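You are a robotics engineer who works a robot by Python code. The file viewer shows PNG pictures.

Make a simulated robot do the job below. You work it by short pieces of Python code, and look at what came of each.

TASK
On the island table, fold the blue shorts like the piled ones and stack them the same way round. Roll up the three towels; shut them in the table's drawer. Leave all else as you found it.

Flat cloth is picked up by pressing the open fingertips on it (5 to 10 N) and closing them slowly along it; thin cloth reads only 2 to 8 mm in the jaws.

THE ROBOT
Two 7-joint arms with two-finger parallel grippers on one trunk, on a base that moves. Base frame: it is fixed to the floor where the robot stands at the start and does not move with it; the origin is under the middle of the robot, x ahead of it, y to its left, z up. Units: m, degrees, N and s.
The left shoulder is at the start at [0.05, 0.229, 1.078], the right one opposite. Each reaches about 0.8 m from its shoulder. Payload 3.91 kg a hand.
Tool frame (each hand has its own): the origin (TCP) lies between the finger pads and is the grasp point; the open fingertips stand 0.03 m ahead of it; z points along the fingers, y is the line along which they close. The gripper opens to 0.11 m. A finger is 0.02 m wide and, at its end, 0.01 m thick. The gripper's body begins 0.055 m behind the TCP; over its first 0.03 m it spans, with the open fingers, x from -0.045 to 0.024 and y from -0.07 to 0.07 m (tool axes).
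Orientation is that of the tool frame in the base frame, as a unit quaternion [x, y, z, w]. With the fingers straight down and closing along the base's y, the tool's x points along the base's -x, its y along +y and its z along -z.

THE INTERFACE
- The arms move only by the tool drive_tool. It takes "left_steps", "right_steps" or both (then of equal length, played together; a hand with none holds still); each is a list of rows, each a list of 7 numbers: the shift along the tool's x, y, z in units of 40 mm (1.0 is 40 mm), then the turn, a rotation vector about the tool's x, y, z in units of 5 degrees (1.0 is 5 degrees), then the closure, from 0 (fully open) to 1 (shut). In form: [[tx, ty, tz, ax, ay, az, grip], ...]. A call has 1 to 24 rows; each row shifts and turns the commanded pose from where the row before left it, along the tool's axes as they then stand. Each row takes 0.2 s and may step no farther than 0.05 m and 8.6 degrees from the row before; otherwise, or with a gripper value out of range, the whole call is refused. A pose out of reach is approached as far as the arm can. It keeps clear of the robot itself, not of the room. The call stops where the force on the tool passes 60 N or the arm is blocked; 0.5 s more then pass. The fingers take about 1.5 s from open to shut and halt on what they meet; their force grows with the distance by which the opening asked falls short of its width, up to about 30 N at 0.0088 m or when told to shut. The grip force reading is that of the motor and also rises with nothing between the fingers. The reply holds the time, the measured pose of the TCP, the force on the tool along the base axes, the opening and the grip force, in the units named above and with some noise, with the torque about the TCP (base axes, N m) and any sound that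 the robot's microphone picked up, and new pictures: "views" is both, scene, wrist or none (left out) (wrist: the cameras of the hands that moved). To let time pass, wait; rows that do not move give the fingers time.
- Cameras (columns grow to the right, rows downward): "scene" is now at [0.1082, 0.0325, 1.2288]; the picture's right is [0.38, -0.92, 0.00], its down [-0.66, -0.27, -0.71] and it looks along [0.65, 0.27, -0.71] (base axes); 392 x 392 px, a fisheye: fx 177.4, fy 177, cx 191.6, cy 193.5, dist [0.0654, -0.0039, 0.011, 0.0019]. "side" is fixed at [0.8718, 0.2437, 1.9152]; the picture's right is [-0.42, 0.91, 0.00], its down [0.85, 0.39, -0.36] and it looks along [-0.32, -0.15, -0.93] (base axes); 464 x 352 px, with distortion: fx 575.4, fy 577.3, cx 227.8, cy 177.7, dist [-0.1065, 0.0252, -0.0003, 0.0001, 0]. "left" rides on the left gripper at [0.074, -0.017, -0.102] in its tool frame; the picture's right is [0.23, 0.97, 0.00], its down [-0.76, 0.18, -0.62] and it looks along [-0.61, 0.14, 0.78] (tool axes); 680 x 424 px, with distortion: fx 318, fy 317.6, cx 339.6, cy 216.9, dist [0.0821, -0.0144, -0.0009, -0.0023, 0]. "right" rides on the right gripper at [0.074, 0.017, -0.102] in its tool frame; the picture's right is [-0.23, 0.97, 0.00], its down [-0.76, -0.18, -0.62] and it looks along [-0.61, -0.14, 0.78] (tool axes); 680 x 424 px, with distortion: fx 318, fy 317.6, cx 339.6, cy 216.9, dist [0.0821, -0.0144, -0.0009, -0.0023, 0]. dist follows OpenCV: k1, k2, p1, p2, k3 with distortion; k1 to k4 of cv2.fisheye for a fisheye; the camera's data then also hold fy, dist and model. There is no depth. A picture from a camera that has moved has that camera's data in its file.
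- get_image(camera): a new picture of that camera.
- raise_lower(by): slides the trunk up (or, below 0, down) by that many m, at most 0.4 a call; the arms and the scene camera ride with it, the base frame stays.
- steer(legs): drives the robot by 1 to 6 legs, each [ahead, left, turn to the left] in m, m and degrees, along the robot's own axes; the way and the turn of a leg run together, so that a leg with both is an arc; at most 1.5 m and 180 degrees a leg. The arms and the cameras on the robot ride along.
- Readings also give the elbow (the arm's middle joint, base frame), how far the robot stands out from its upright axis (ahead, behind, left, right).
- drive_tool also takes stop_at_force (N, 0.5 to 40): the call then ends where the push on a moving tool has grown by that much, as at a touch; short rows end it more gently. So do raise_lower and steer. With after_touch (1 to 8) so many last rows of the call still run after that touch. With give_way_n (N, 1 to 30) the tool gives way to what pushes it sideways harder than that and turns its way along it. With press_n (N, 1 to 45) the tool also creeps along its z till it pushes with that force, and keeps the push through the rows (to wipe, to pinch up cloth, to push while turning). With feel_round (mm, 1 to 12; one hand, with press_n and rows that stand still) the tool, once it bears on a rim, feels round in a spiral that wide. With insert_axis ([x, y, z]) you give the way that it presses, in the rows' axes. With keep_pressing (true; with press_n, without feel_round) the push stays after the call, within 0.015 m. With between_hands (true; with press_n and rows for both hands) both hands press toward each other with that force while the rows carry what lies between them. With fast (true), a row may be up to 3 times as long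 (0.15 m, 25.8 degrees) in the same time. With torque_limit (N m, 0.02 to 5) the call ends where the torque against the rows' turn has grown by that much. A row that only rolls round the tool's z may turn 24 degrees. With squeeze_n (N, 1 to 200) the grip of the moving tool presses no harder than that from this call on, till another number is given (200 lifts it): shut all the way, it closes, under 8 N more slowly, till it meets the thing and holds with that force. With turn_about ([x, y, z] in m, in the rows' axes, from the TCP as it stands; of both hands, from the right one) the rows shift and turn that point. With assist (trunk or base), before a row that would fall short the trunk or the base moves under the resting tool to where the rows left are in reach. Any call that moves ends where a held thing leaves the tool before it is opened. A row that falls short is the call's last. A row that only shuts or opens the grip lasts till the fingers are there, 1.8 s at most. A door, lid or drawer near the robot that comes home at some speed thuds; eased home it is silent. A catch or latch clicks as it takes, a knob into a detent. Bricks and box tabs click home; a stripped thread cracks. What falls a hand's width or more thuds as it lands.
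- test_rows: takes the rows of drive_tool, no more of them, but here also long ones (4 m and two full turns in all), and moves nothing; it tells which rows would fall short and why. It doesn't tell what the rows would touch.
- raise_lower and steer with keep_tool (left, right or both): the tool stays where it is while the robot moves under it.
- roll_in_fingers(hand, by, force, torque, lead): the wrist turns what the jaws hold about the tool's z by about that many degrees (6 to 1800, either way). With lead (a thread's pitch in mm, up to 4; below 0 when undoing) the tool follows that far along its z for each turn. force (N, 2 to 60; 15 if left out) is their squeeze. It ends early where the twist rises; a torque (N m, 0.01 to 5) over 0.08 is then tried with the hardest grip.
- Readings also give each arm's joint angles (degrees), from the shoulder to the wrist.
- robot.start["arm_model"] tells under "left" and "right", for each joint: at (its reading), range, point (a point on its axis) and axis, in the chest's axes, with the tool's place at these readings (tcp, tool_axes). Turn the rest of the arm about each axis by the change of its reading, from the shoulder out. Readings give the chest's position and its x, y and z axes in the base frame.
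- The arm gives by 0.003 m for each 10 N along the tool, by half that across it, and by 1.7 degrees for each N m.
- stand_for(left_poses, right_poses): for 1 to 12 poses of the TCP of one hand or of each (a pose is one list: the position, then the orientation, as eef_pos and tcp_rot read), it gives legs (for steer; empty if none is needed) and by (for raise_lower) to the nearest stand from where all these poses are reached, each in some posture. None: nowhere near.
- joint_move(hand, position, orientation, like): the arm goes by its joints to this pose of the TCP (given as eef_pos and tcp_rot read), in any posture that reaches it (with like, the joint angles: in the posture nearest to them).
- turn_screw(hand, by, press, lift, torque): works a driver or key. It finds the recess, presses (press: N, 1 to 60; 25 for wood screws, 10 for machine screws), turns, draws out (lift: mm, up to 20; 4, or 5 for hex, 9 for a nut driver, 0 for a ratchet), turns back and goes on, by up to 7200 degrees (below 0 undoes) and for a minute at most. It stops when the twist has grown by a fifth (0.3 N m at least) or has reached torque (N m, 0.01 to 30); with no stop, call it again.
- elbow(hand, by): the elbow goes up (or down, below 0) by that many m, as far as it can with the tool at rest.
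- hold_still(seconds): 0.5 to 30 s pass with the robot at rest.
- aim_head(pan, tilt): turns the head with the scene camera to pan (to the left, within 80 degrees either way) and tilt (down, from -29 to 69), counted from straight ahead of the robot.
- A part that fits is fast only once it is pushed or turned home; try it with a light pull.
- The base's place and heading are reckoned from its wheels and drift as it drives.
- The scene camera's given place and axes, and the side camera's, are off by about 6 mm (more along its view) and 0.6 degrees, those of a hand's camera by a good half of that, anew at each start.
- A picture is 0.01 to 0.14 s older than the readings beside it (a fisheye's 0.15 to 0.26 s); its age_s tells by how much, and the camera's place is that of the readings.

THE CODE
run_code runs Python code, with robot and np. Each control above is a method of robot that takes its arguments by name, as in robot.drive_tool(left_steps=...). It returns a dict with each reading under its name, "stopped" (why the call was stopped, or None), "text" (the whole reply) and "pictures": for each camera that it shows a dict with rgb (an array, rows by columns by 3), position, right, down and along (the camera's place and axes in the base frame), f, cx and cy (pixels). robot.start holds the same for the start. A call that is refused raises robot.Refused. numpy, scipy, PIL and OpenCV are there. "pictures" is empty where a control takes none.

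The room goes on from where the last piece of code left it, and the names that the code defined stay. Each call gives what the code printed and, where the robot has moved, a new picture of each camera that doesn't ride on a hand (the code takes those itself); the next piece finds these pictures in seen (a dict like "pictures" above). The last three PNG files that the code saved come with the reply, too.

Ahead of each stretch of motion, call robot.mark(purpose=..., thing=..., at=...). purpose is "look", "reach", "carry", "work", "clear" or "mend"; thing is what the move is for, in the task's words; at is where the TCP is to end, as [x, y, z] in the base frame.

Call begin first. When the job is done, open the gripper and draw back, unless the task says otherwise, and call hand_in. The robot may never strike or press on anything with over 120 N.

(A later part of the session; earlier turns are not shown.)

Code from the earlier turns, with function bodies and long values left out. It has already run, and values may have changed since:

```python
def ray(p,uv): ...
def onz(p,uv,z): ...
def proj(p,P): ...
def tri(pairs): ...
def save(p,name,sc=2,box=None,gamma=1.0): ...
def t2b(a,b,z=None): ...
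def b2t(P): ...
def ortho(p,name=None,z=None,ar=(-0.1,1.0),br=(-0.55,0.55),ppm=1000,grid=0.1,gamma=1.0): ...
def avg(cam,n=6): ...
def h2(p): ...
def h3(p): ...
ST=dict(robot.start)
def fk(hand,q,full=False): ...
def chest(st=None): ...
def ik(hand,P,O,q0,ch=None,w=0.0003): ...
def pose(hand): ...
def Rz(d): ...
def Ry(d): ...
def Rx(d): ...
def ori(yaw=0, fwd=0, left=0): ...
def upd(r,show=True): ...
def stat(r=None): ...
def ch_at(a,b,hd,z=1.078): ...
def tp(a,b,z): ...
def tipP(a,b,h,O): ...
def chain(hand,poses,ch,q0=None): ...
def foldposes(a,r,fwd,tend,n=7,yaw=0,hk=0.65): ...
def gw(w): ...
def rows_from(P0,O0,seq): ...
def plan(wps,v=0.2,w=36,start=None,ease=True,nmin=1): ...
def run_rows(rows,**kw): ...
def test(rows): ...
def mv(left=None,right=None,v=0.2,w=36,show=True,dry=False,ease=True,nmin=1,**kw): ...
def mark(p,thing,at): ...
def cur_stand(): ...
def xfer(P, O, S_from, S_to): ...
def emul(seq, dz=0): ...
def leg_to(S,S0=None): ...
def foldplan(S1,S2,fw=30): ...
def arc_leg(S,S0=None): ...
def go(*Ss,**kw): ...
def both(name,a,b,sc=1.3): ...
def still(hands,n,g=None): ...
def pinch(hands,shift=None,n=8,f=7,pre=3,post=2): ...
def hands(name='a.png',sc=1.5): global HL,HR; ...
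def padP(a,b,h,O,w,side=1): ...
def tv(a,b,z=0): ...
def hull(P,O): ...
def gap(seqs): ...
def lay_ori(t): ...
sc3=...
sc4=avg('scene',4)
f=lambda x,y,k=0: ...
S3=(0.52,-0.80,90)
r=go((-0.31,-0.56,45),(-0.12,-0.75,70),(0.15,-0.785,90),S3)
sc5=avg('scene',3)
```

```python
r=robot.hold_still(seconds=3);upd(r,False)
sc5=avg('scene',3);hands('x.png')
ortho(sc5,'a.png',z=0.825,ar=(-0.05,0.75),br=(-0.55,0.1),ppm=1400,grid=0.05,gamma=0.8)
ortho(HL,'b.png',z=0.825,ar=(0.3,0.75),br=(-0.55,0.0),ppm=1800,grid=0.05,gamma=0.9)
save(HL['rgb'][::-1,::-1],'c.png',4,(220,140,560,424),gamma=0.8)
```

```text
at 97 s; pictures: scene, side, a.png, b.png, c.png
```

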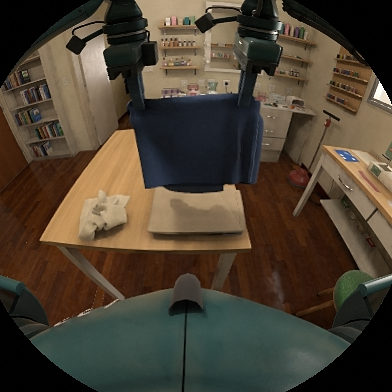

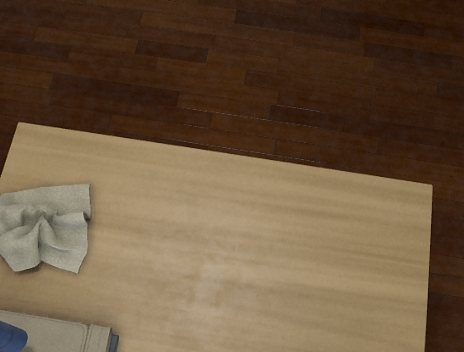

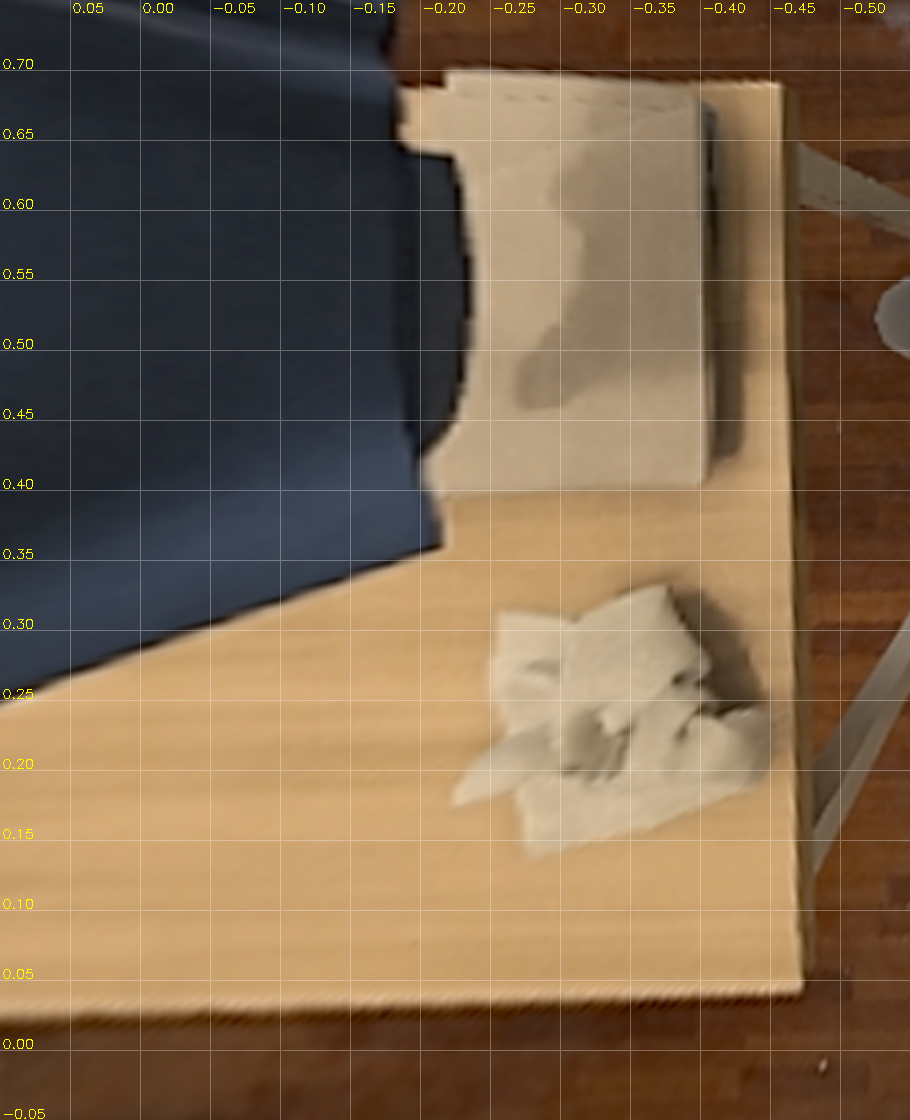

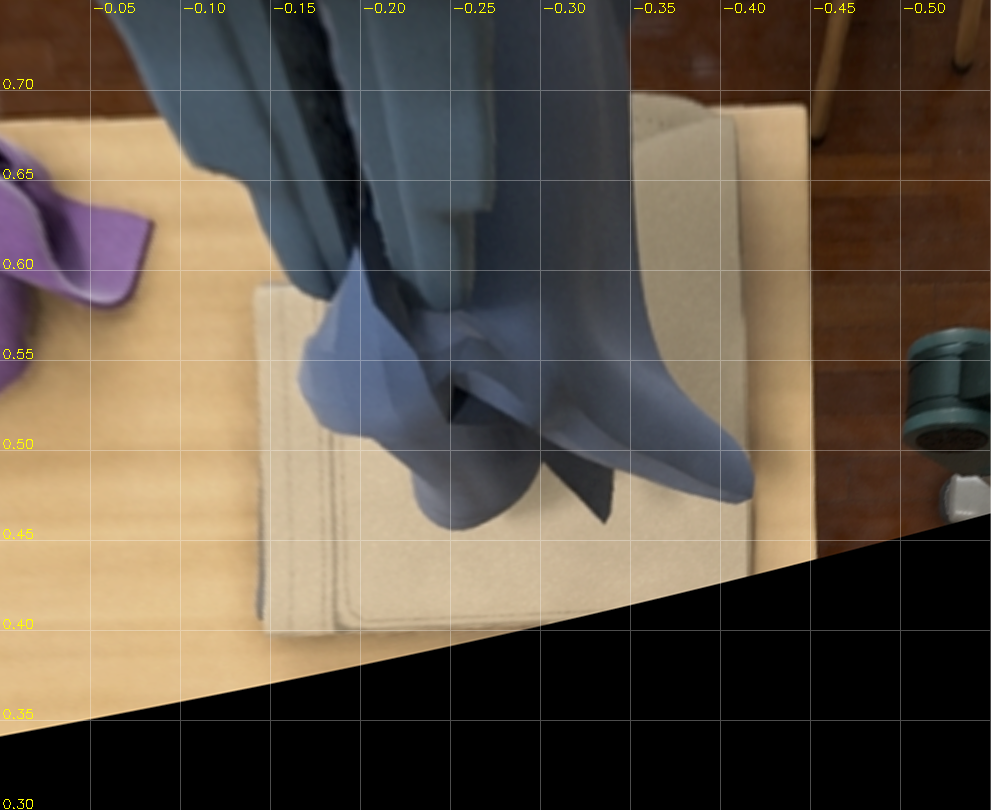

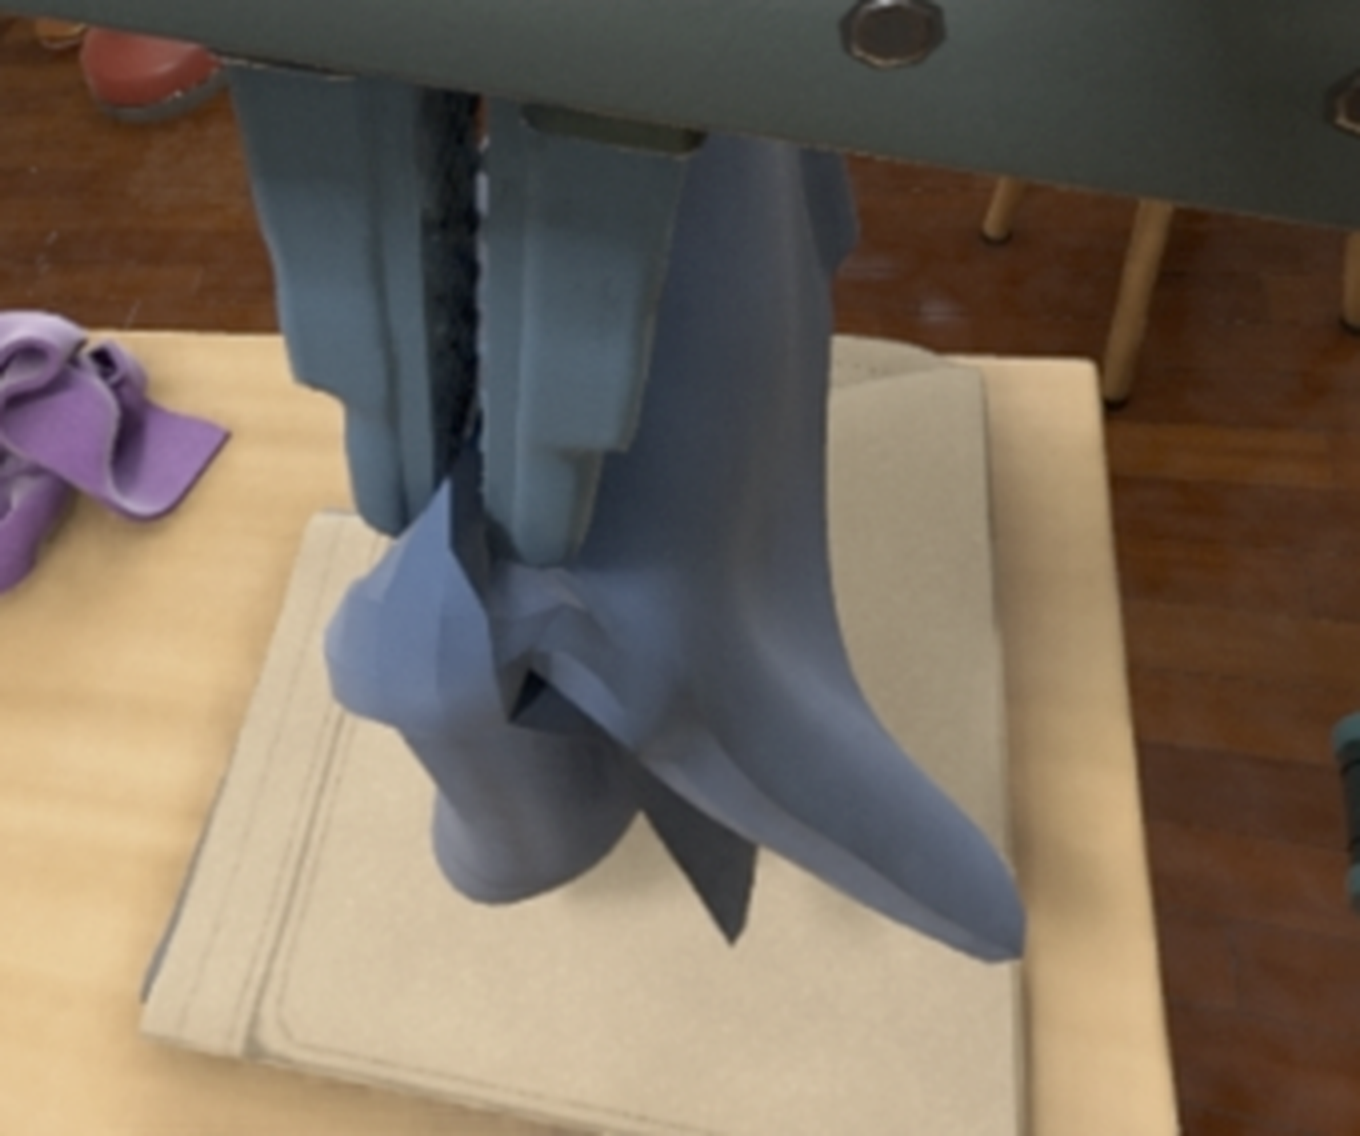

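```python
def laywp(L):
    wl=[];wr=[]
    for b,h,t in L:
        O=Rz(-2)@ori(0,0,t);da=-0.04*(b+0.39)
        wl.append((tipP(0.431+da,b-0.004,h,O),O));wr.append((tipP(0.632+da,b+0.004,h,O),O))
    return wl,wr
wl,wr=laywp([(-0.30,0.35,22),(-0.13,0.335,48),(-0.085,0.30,54),(-0.10,0.24,54),(-0.16,0.20,52),(-0.26,0.17,50)])
r=mv(left=wl,right=wr,v=0.1,w=20,dry=True)
if 'every row' in r['text']:
    mark('carry','blue shorts',wl[-1][0])
    mv(left=wl,right=wr,v=0.1,w=20)
    hands()
    save(avg('scene',3),'b.png',6,(110,100,290,270),gamma=0.7)
    save(avg('side',2),'c.png',6,(0,250,180,352),gamma=0.8)
```

```text
26 rows: every row is in reach
l tab [ 0.4248 -0.2866  0.9892] z [ 0.0252  0.7663 -0.642 ] F [2.1, 2.5, -0.5] w 0.0038 gf 9.5 q [ 107   37 -103  117   50  -73   -3]
r tab [ 0.626  -0.2799  0.9894] z [ 0.0227  0.7678 -0.6402] F [-4.5, -3.3, -0.8] w 0.007 gf 24.8 q [ 112   31 -108  114 -127   75    5]
base [ 0.5368 -0.8142] 90.5 chest z 1.0786 t 103.2
  > left joints allow a turn about the tool's z of: [190.0, -260.0]
  > right joints allow a turn about the tool's z of: [210.0, -200.0]
  err left 0.4 mm 0.2 deg
  err right 1.0 mm 0.5 deg
at 104 s; pictures: scene, side, a.png, b.png, c.png
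```

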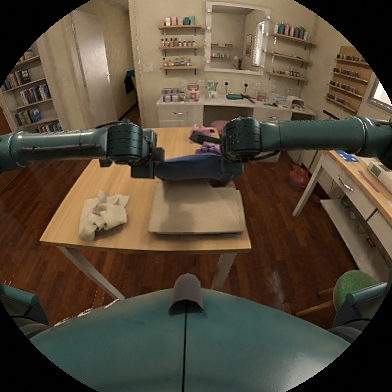

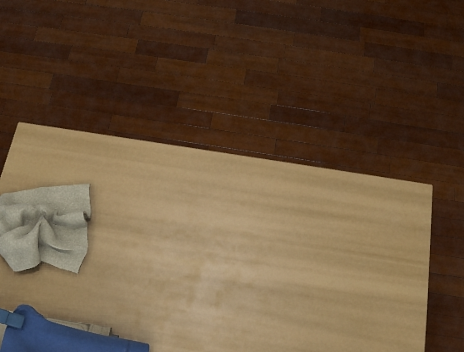

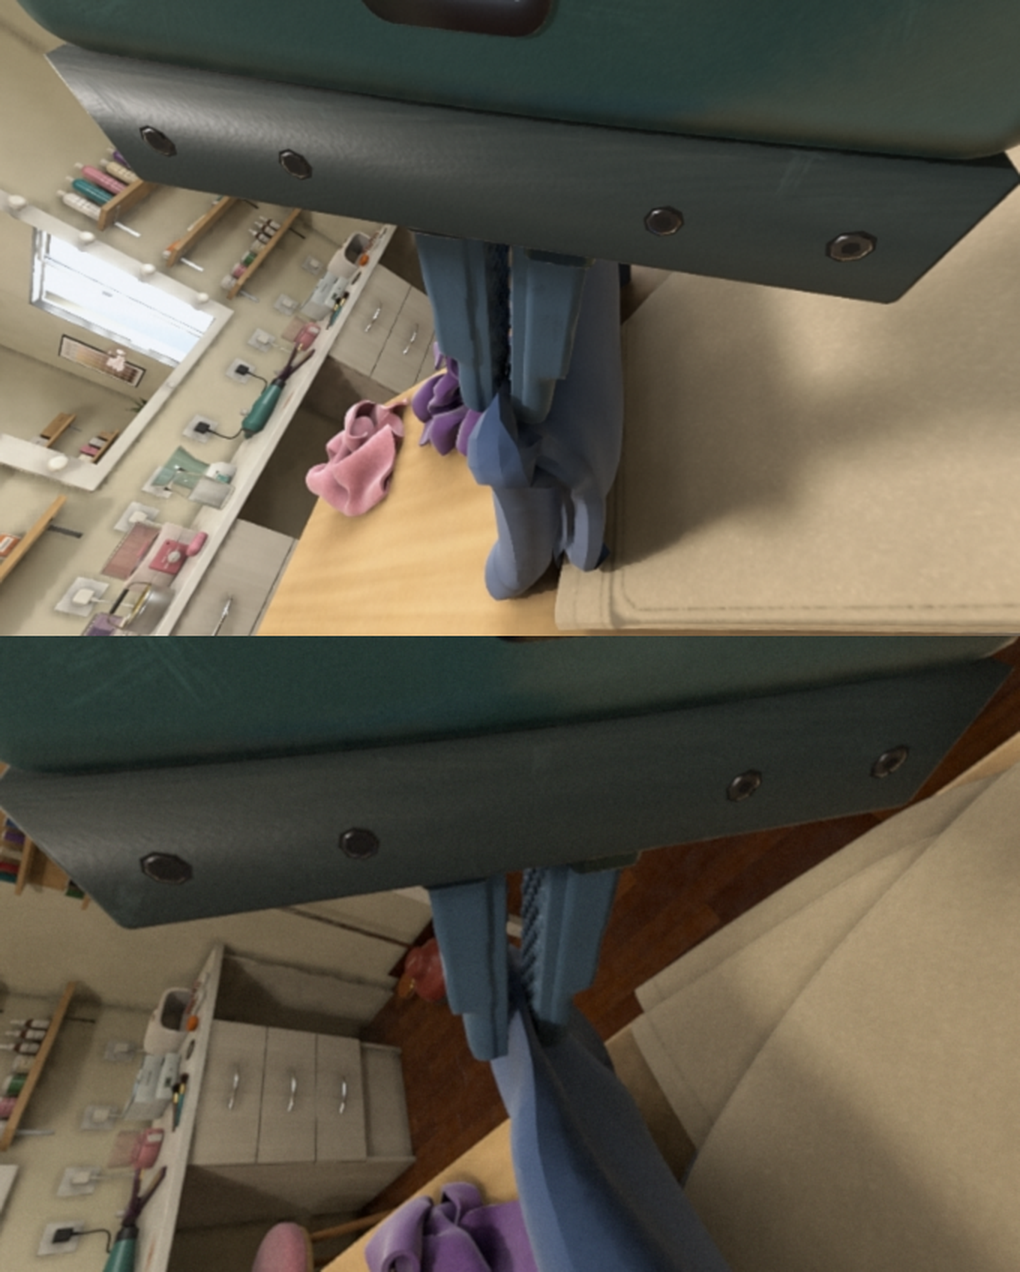

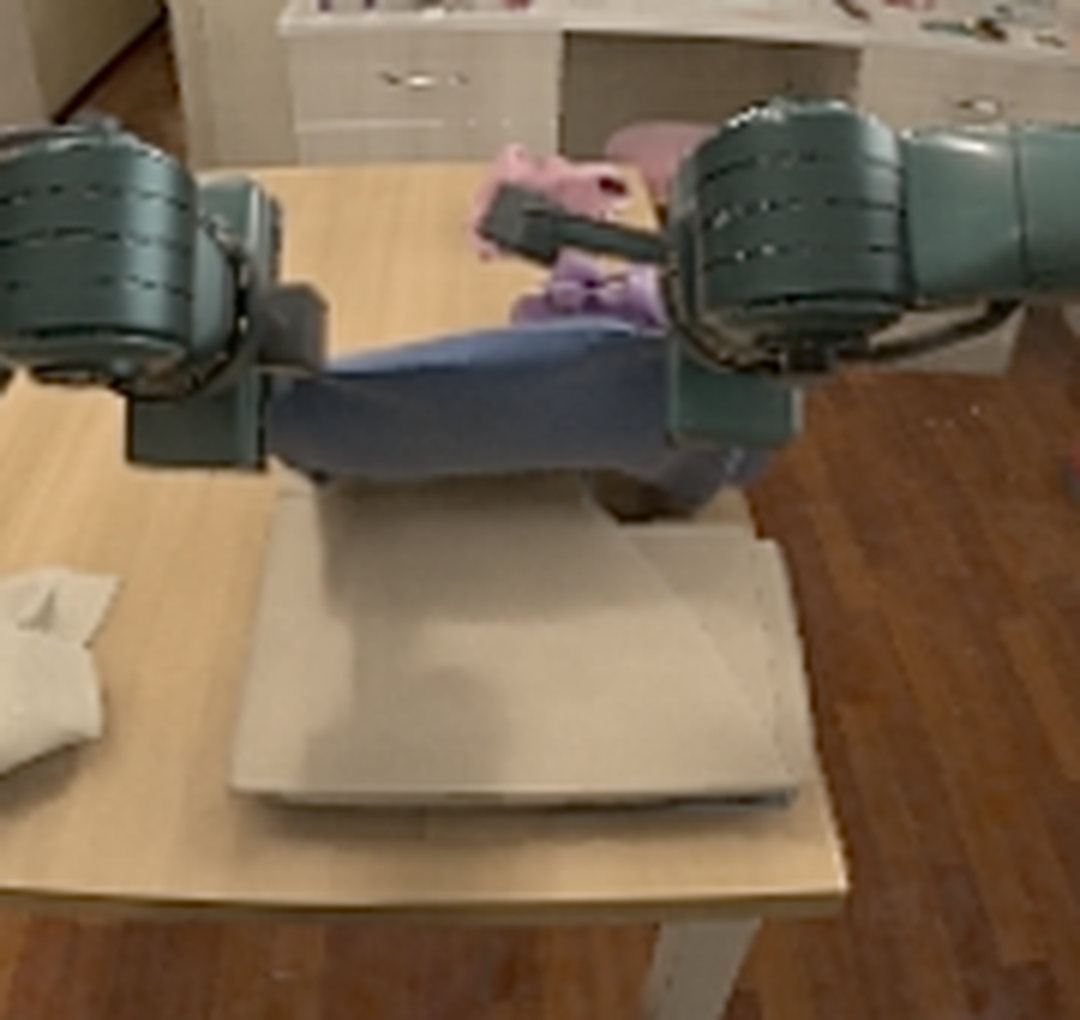

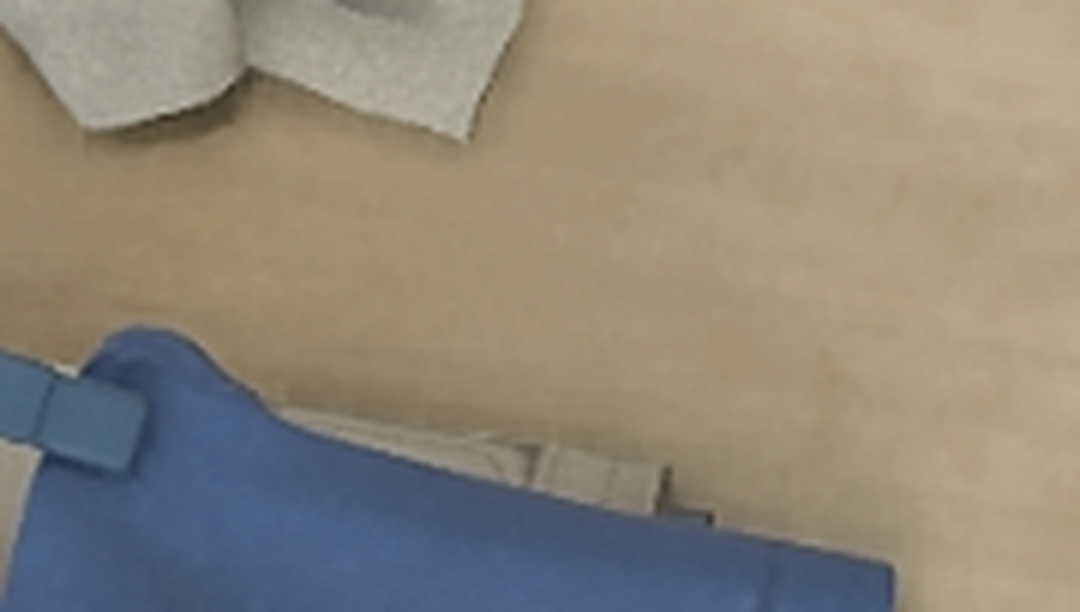

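```python
wl,wr=laywp([(-0.34,0.125,50),(-0.385,0.075,52),(-0.39,0.052,54)])
sh=tv(-0.008,0)
wl=[(p+sh,o) for p,o in wl];wr=[(p+sh,o) for p,o in wr]
r=mv(left=wl,right=wr,v=0.08,w=20,dry=True)
if 'every row' in r['text']:
    mark('carry','blue shorts',wl[-1][0])
    mv(left=wl,right=wr,v=0.08,w=20)
    hands()
    sc6=avg('scene',3);save(sc6,'b.png',6,(110,120,290,290),gamma=0.7)
    save(avg('side',2),'c.png',6,(0,250,180,352),gamma=0.8)
```

```text
13 rows: every row is in reach
l tab [ 0.423  -0.4179  0.8699] z [ 0.0271  0.8085 -0.5879] F [1.2, 1.9, 1.8] w 0.0038 gf 9.1 q [  93   35 -118  141   19  -92   24]
r tab [ 0.6234 -0.4106  0.8705] z [ 0.0295  0.8068 -0.59  ] F [-3.0, -2.8, 0.3] w 0.007 gf 24.6 q [ 100   24 -122  137 -151   94   35]
base [ 0.5368 -0.8143] 90.5 chest z 1.0776 t 106.6
  > left joints allow a turn about the tool's z of: [230.0, -240.0]
  > right joints allow a turn about the tool's z of: [160.0, -240.0]
  err left 1.0 mm 0.2 deg
  err right 1.0 mm 0.6 deg
at 108 s; pictures: scene, side, a.png, b.png, c.png
```

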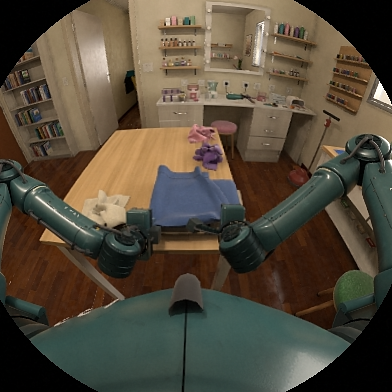

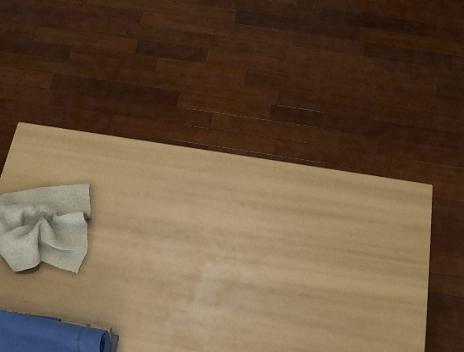

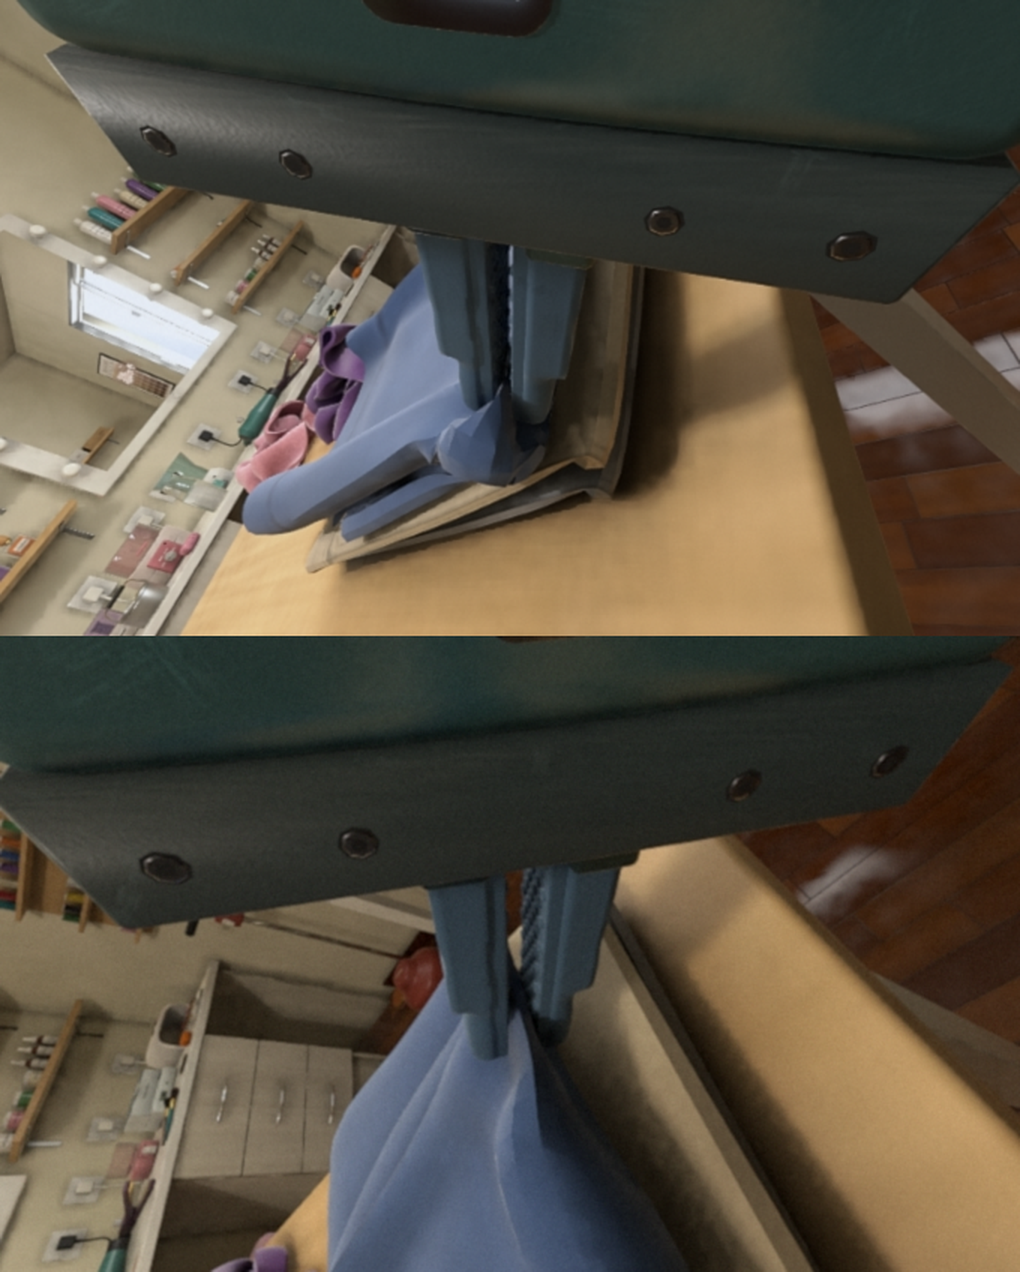

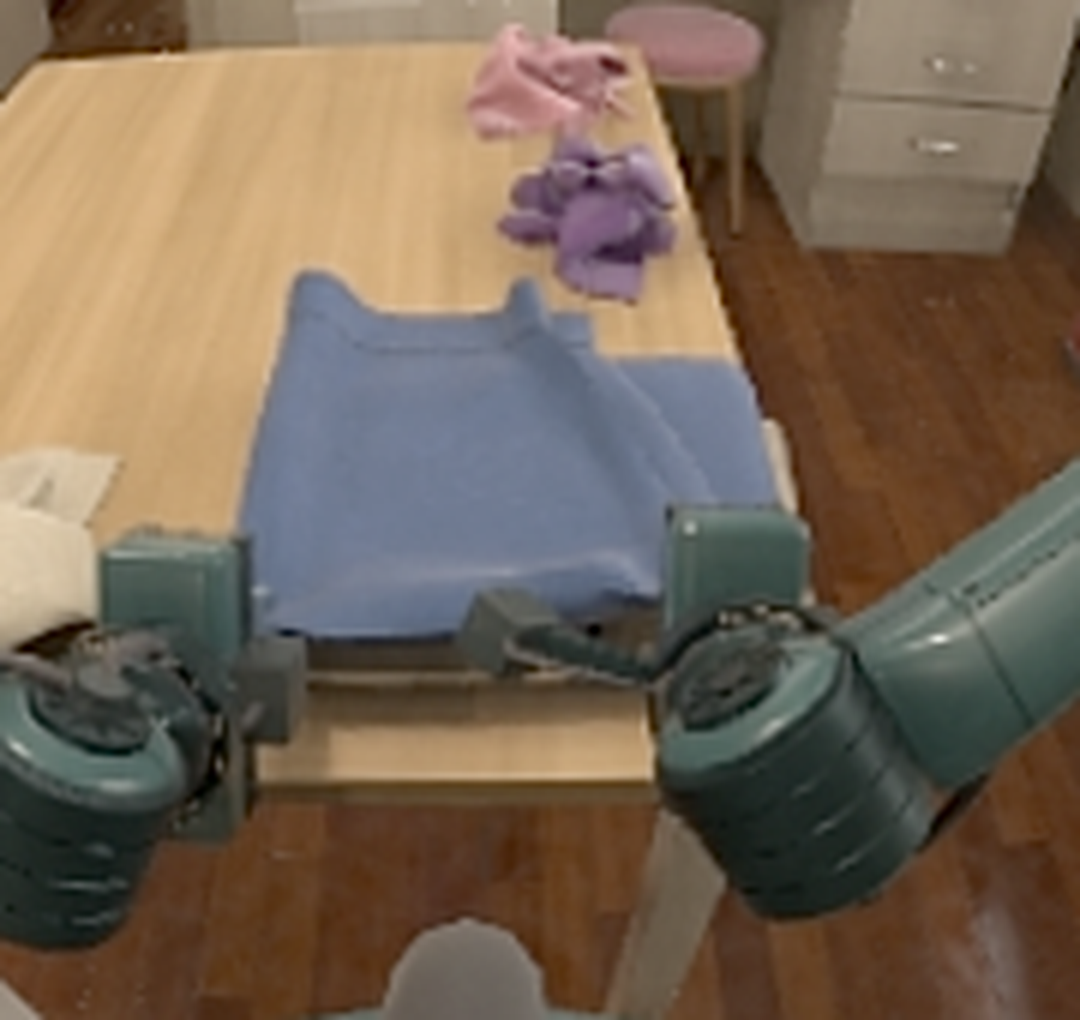

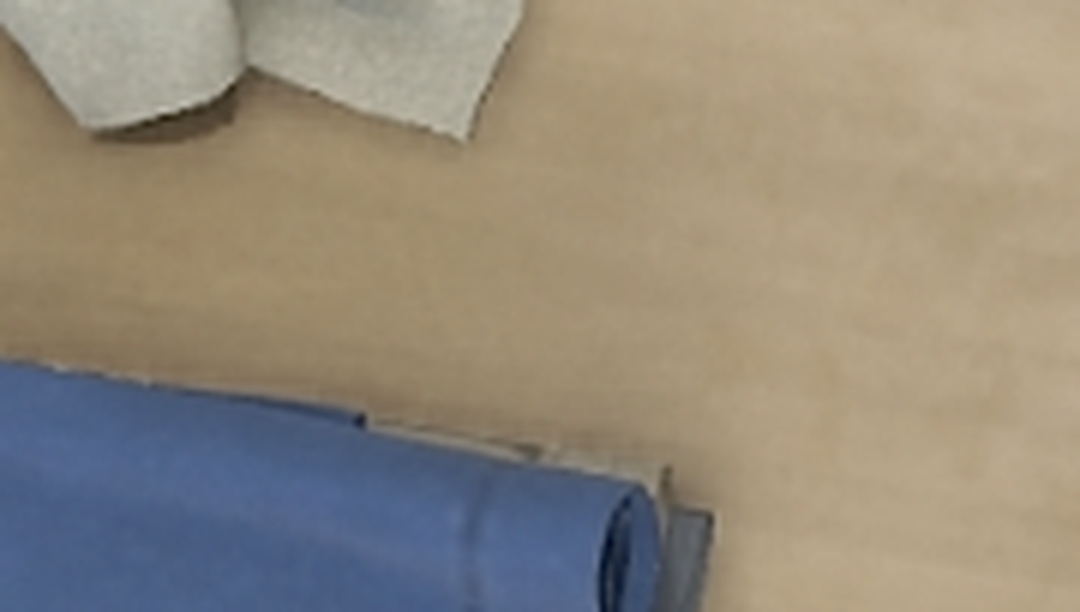

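```python
ortho(sc6,'a.png',z=0.835,ar=(0.3,0.75),br=(-0.55,0.0),ppm=2000,grid=0.05,gamma=0.8)
save(HL['rgb'][::-1,::-1],'b.png',4,(140,170,470,400),gamma=0.8)
```

```text
at 108 s; pictures: a.png, b.png
```

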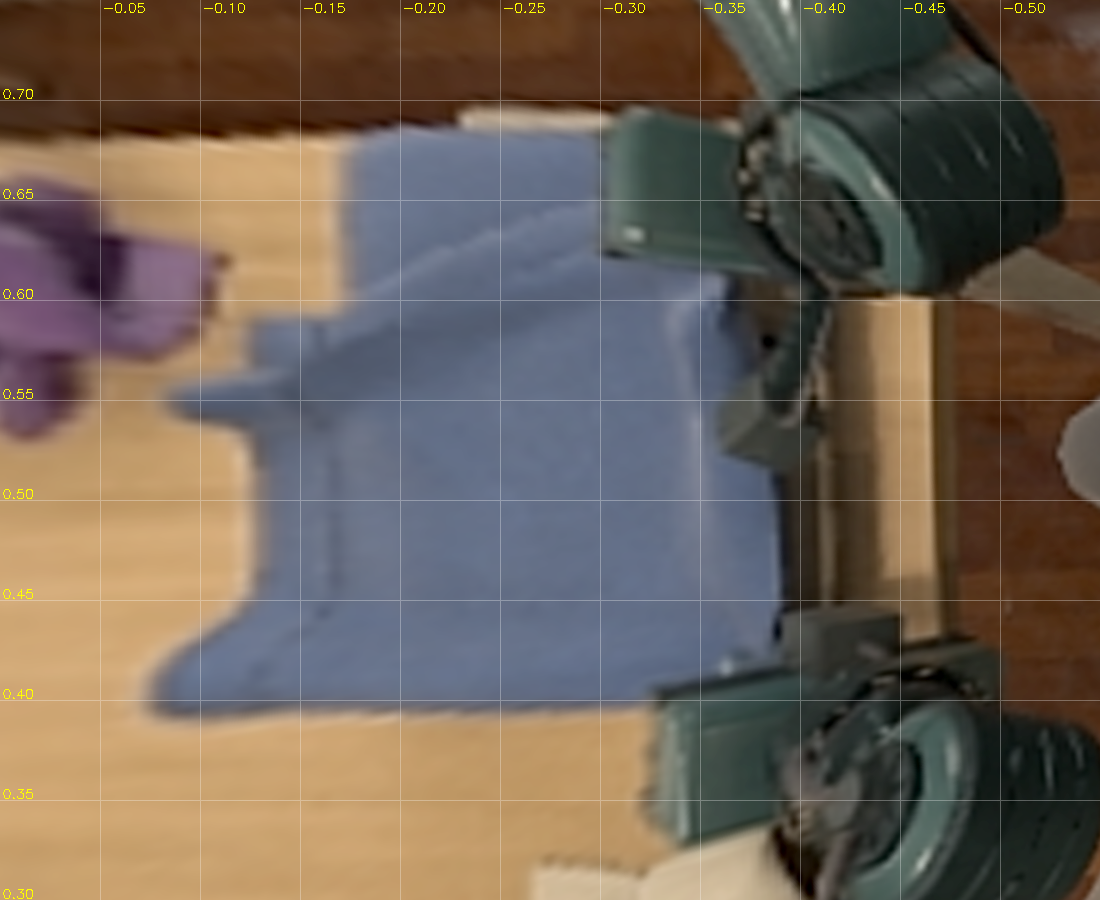

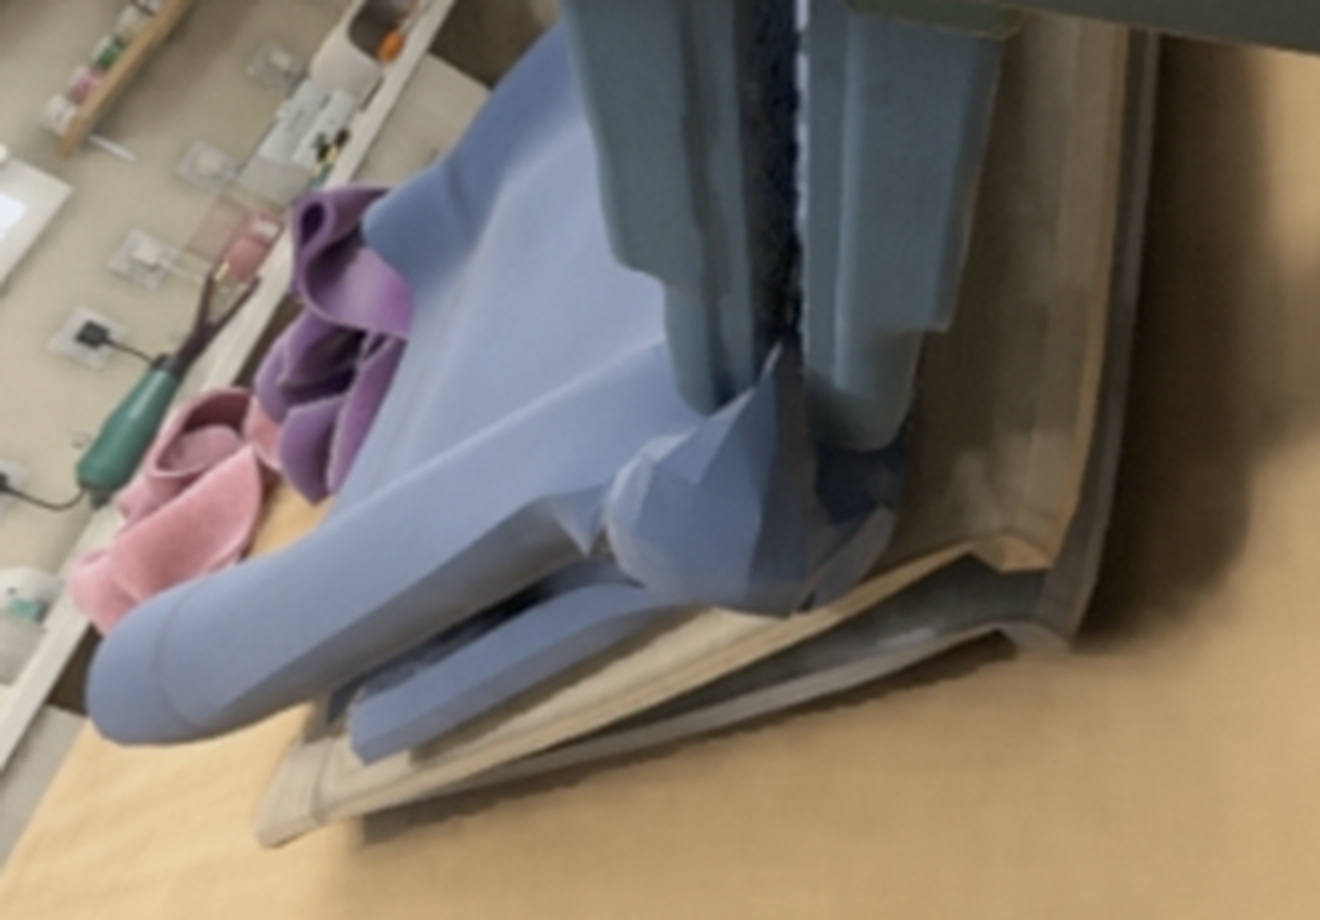

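```python
(PL,OL),(PR,OR)=pose('left'),pose('right')
PL1=PL+tv(0,-0.006,-0.004);PR1=PR+tv(0,-0.016,-0.005)
g=gw(0.022)
wl=[(PL1,None),(PL1,None,g),(PL1-0.03*OL[:,2]+tv(-0.01,0),None),(PL1-0.03*OL[:,2]+tv(-0.05,0,0.10),ori(0,0,30))]
wr=[(PR1,None),(PR1,None,g),(PR1-0.03*OR[:,2]+tv(0.01,0),None),(PR1-0.03*OR[:,2]+tv(0.04,0,0.10),ori(0,0,30))]
r=mv(left=wl,right=wr,v=0.08,dry=True)
```

```text
13 rows: left hand would fall short: row 5, 6, 7, 8, 9, 11 (row 5: joint 4 at its end (1 is at the shoulder); short by 0.016 m and 0.0 degrees; another posture of the arm reaches the last pose; with assist the robot looks for a place from which the rows are in reach)
right hand would fall short: row 6, 7, 8, 9, 10, 11, 12 (row 6: joint 4 at its end (1 is at the shoulder); short by 0.01 m and 2.0 degrees; another posture of the arm reaches the last pose; with assist the robot looks for a place from which the rows are in reach)
at 111 s; pictures: scene, side
```

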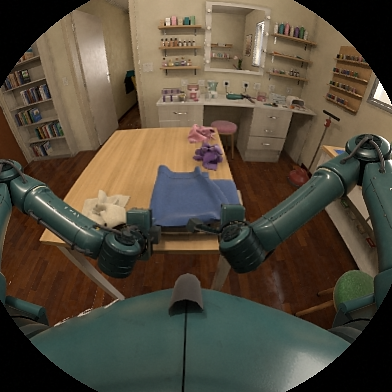

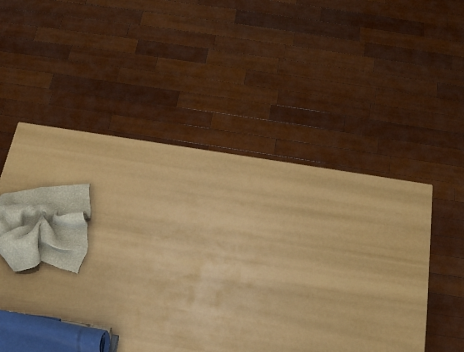

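```python
mark('carry','blue shorts',PL1)
r=robot.raise_lower(by=0.11,keep_tool='both');upd(r)
wl=[(PL1,None),(PL1,None,g),(PL1-0.03*OL[:,2]+tv(-0.005,0),None),(PL1-0.03*OL[:,2]+tv(-0.02,0.05,0.10),ori(0,0,25))]
wr=[(PR1,None),(PR1,None,g),(PR1-0.03*OR[:,2]+tv(0.005,0),None),(PR1-0.03*OR[:,2]+tv(0.02,0.05,0.10),ori(0,0,25))]
r=mv(left=wl,right=wr,v=0.08,dry=True)
```

```text
l tab [ 0.4228 -0.418   0.8688] z [ 0.0292  0.8096 -0.5862] F [1.2, 2.2, 1.5] w 0.0038 gf 9.8 q [  79   30 -129  128    2  -88   31]
r tab [ 0.6236 -0.4107  0.87  ] z [ 0.0256  0.8046 -0.5933] F [-3.9, -3.6, 0.4] w 0.007 gf 24.5 q [  89   15 -137  125 -164   90   47]
base [ 0.5368 -0.8142] 90.5 chest z 1.1872 t 112.7
13 rows: every row is in reach
at 113 s; pictures: scene, side
```

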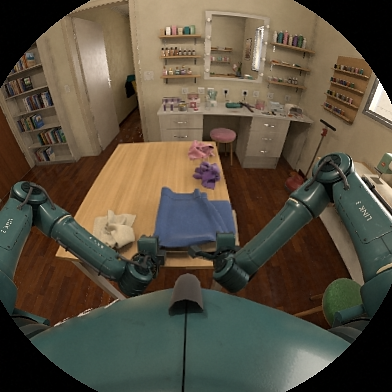

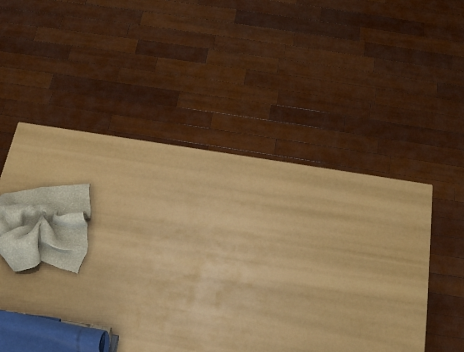

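```python
mark('carry','blue shorts',PL1)
mv(left=[(PL1,None)],right=[(PR1,None)],v=0.04,show=False)
mark('clear','blue shorts',wl[-1][0])
run_rows(still(['left','right'],1,g))
wl=[(PL1-0.032*OL[:,2]+tv(-0.003,0),None),(PL1-0.032*OL[:,2]+tv(-0.01,0.0,0.05),ori(0,0,45)),(PL1-0.03*OL[:,2]+tv(-0.03,0.04,0.13),ori(0,0,25))]
wr=[(PR1-0.032*OR[:,2]+tv(0.003,0),None),(PR1-0.032*OR[:,2]+tv(0.01,0.0,0.05),ori(0,0,45)),(PR1-0.03*OR[:,2]+tv(0.05,0.04,0.13),ori(0,0,25))]
mv(left=wl,right=wr,v=0.08)
hands()
sc6=avg('scene',3);save(sc6,'b.png',6,(110,120,290,290),gamma=0.7)
ortho(sc6,'c.png',z=0.835,ar=(0.3,0.75),br=(-0.55,0.0),ppm=2000,grid=0.05,gamma=0.8)
```

```text
l tab [ 0.3921 -0.4079  1.0145] z [ 0.0044  0.4226 -0.9063] F [0.1, 0.6, 0.0] w 0.0218 gf 0.1 q [  99   46 -100  131   68  -81   -2]
r tab [ 0.6718 -0.4112  1.0142] z [-0.0036  0.4256 -0.9049] F [-1.2, -1.5, -0.2] w 0.0221 gf 0.1 q [ 119   40 -121  132 -108   67    6]
base [ 0.5368 -0.8142] 90.5 chest z 1.1876 t 117.6
  > left joints allow a turn about the tool's z of: [180.0, -180.0]
  > right joints allow a turn about the tool's z of: [170.0, -180.0]
  err left 1.0 mm 0.4 deg
  err right 1.3 mm 0.4 deg
at 118 s; pictures: scene, side, a.png, b.png, c.png
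```

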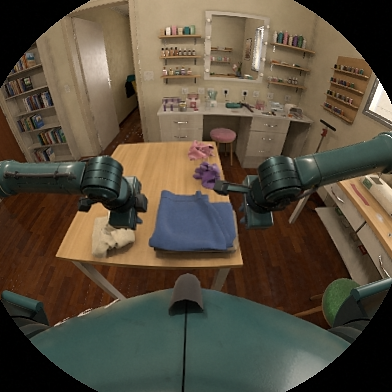

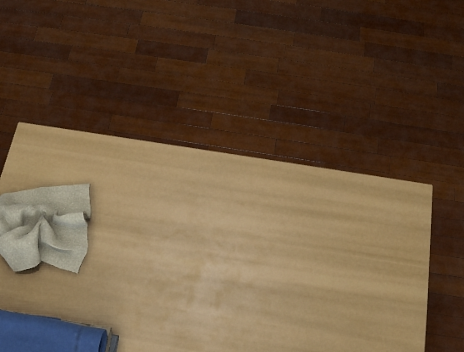

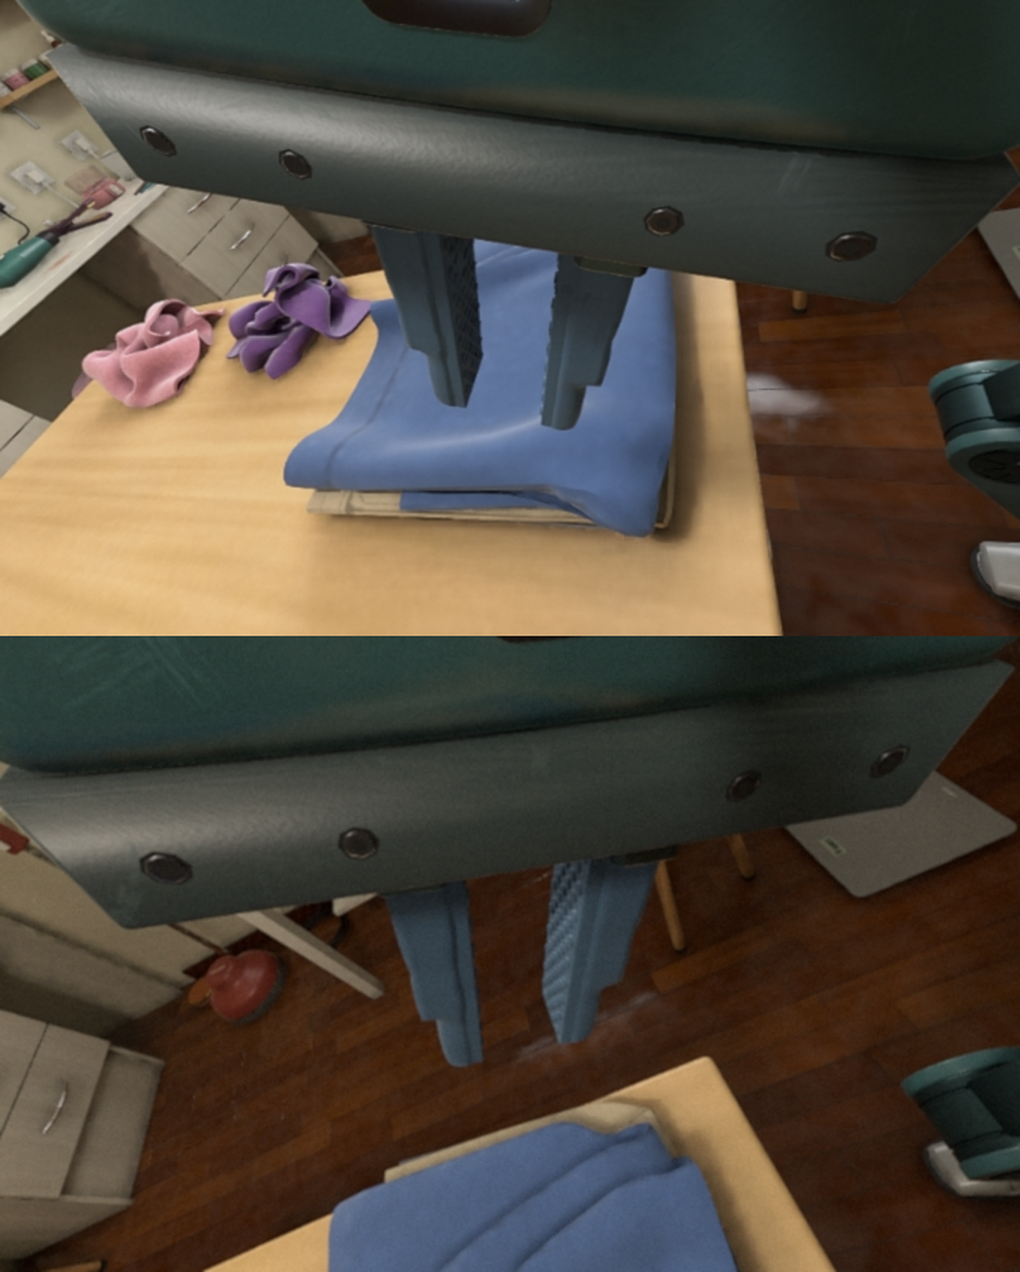

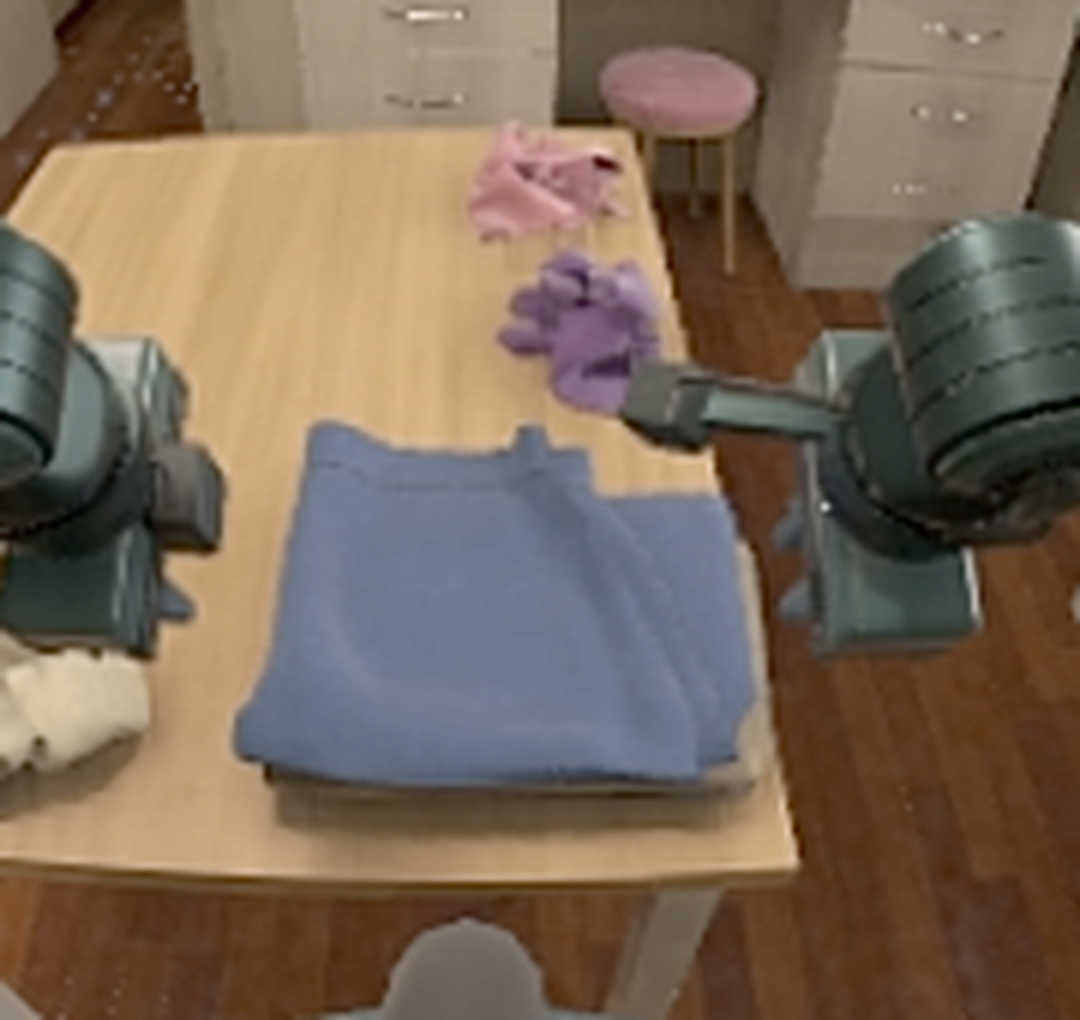

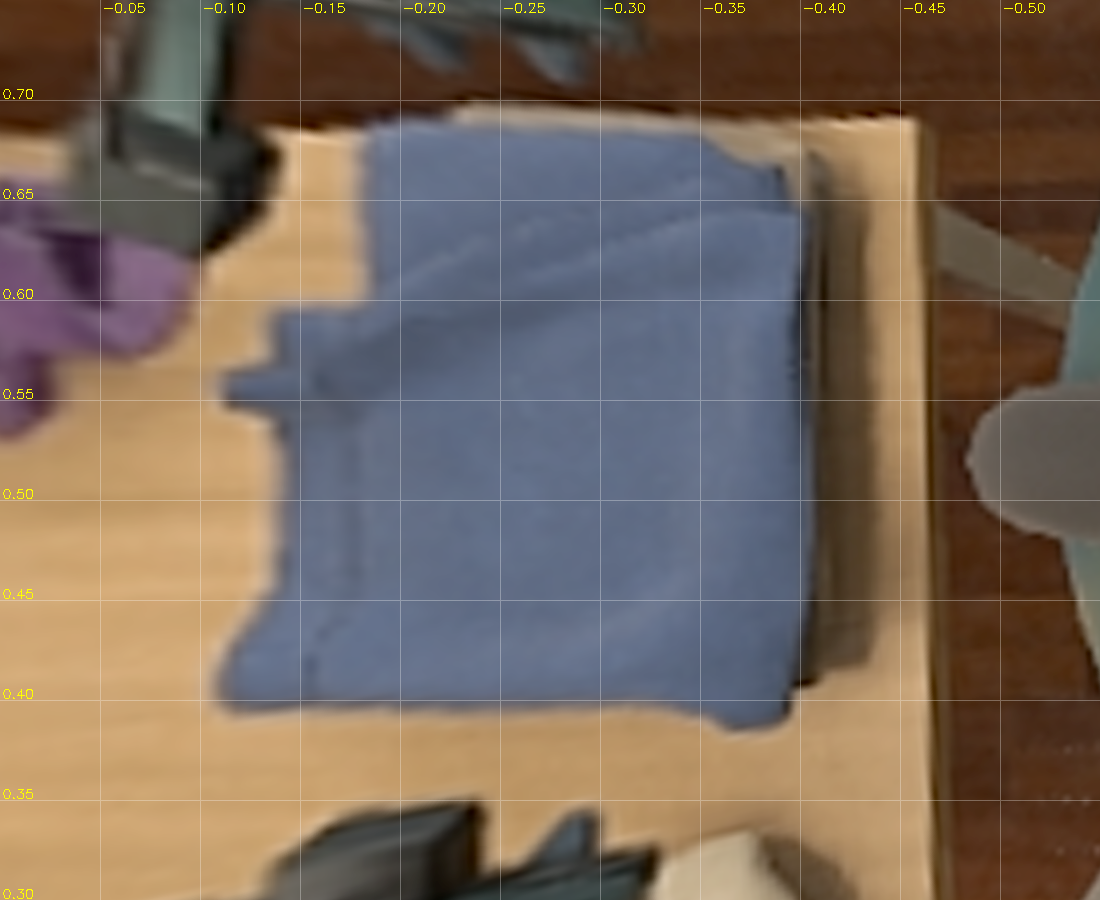

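```python
sdB=avg('side',10)
ortho(sdB,'a.png',z=0.81,ar=(0.05,0.4),br=(-0.5,-0.15),ppm=3000,grid=0.05,gamma=0.9)
ortho(sc5,'b.png',z=0.81,ar=(0.05,0.4),br=(-0.5,-0.15),ppm=3000,grid=0.05,gamma=1.2)
ortho(sc4,'c.png',z=0.81,ar=(0.05,0.4),br=(-0.5,-0.15),ppm=3000,grid=0.05,gamma=1.2)
```

```text
at 118 s; pictures: a.png, b.png, c.png
```

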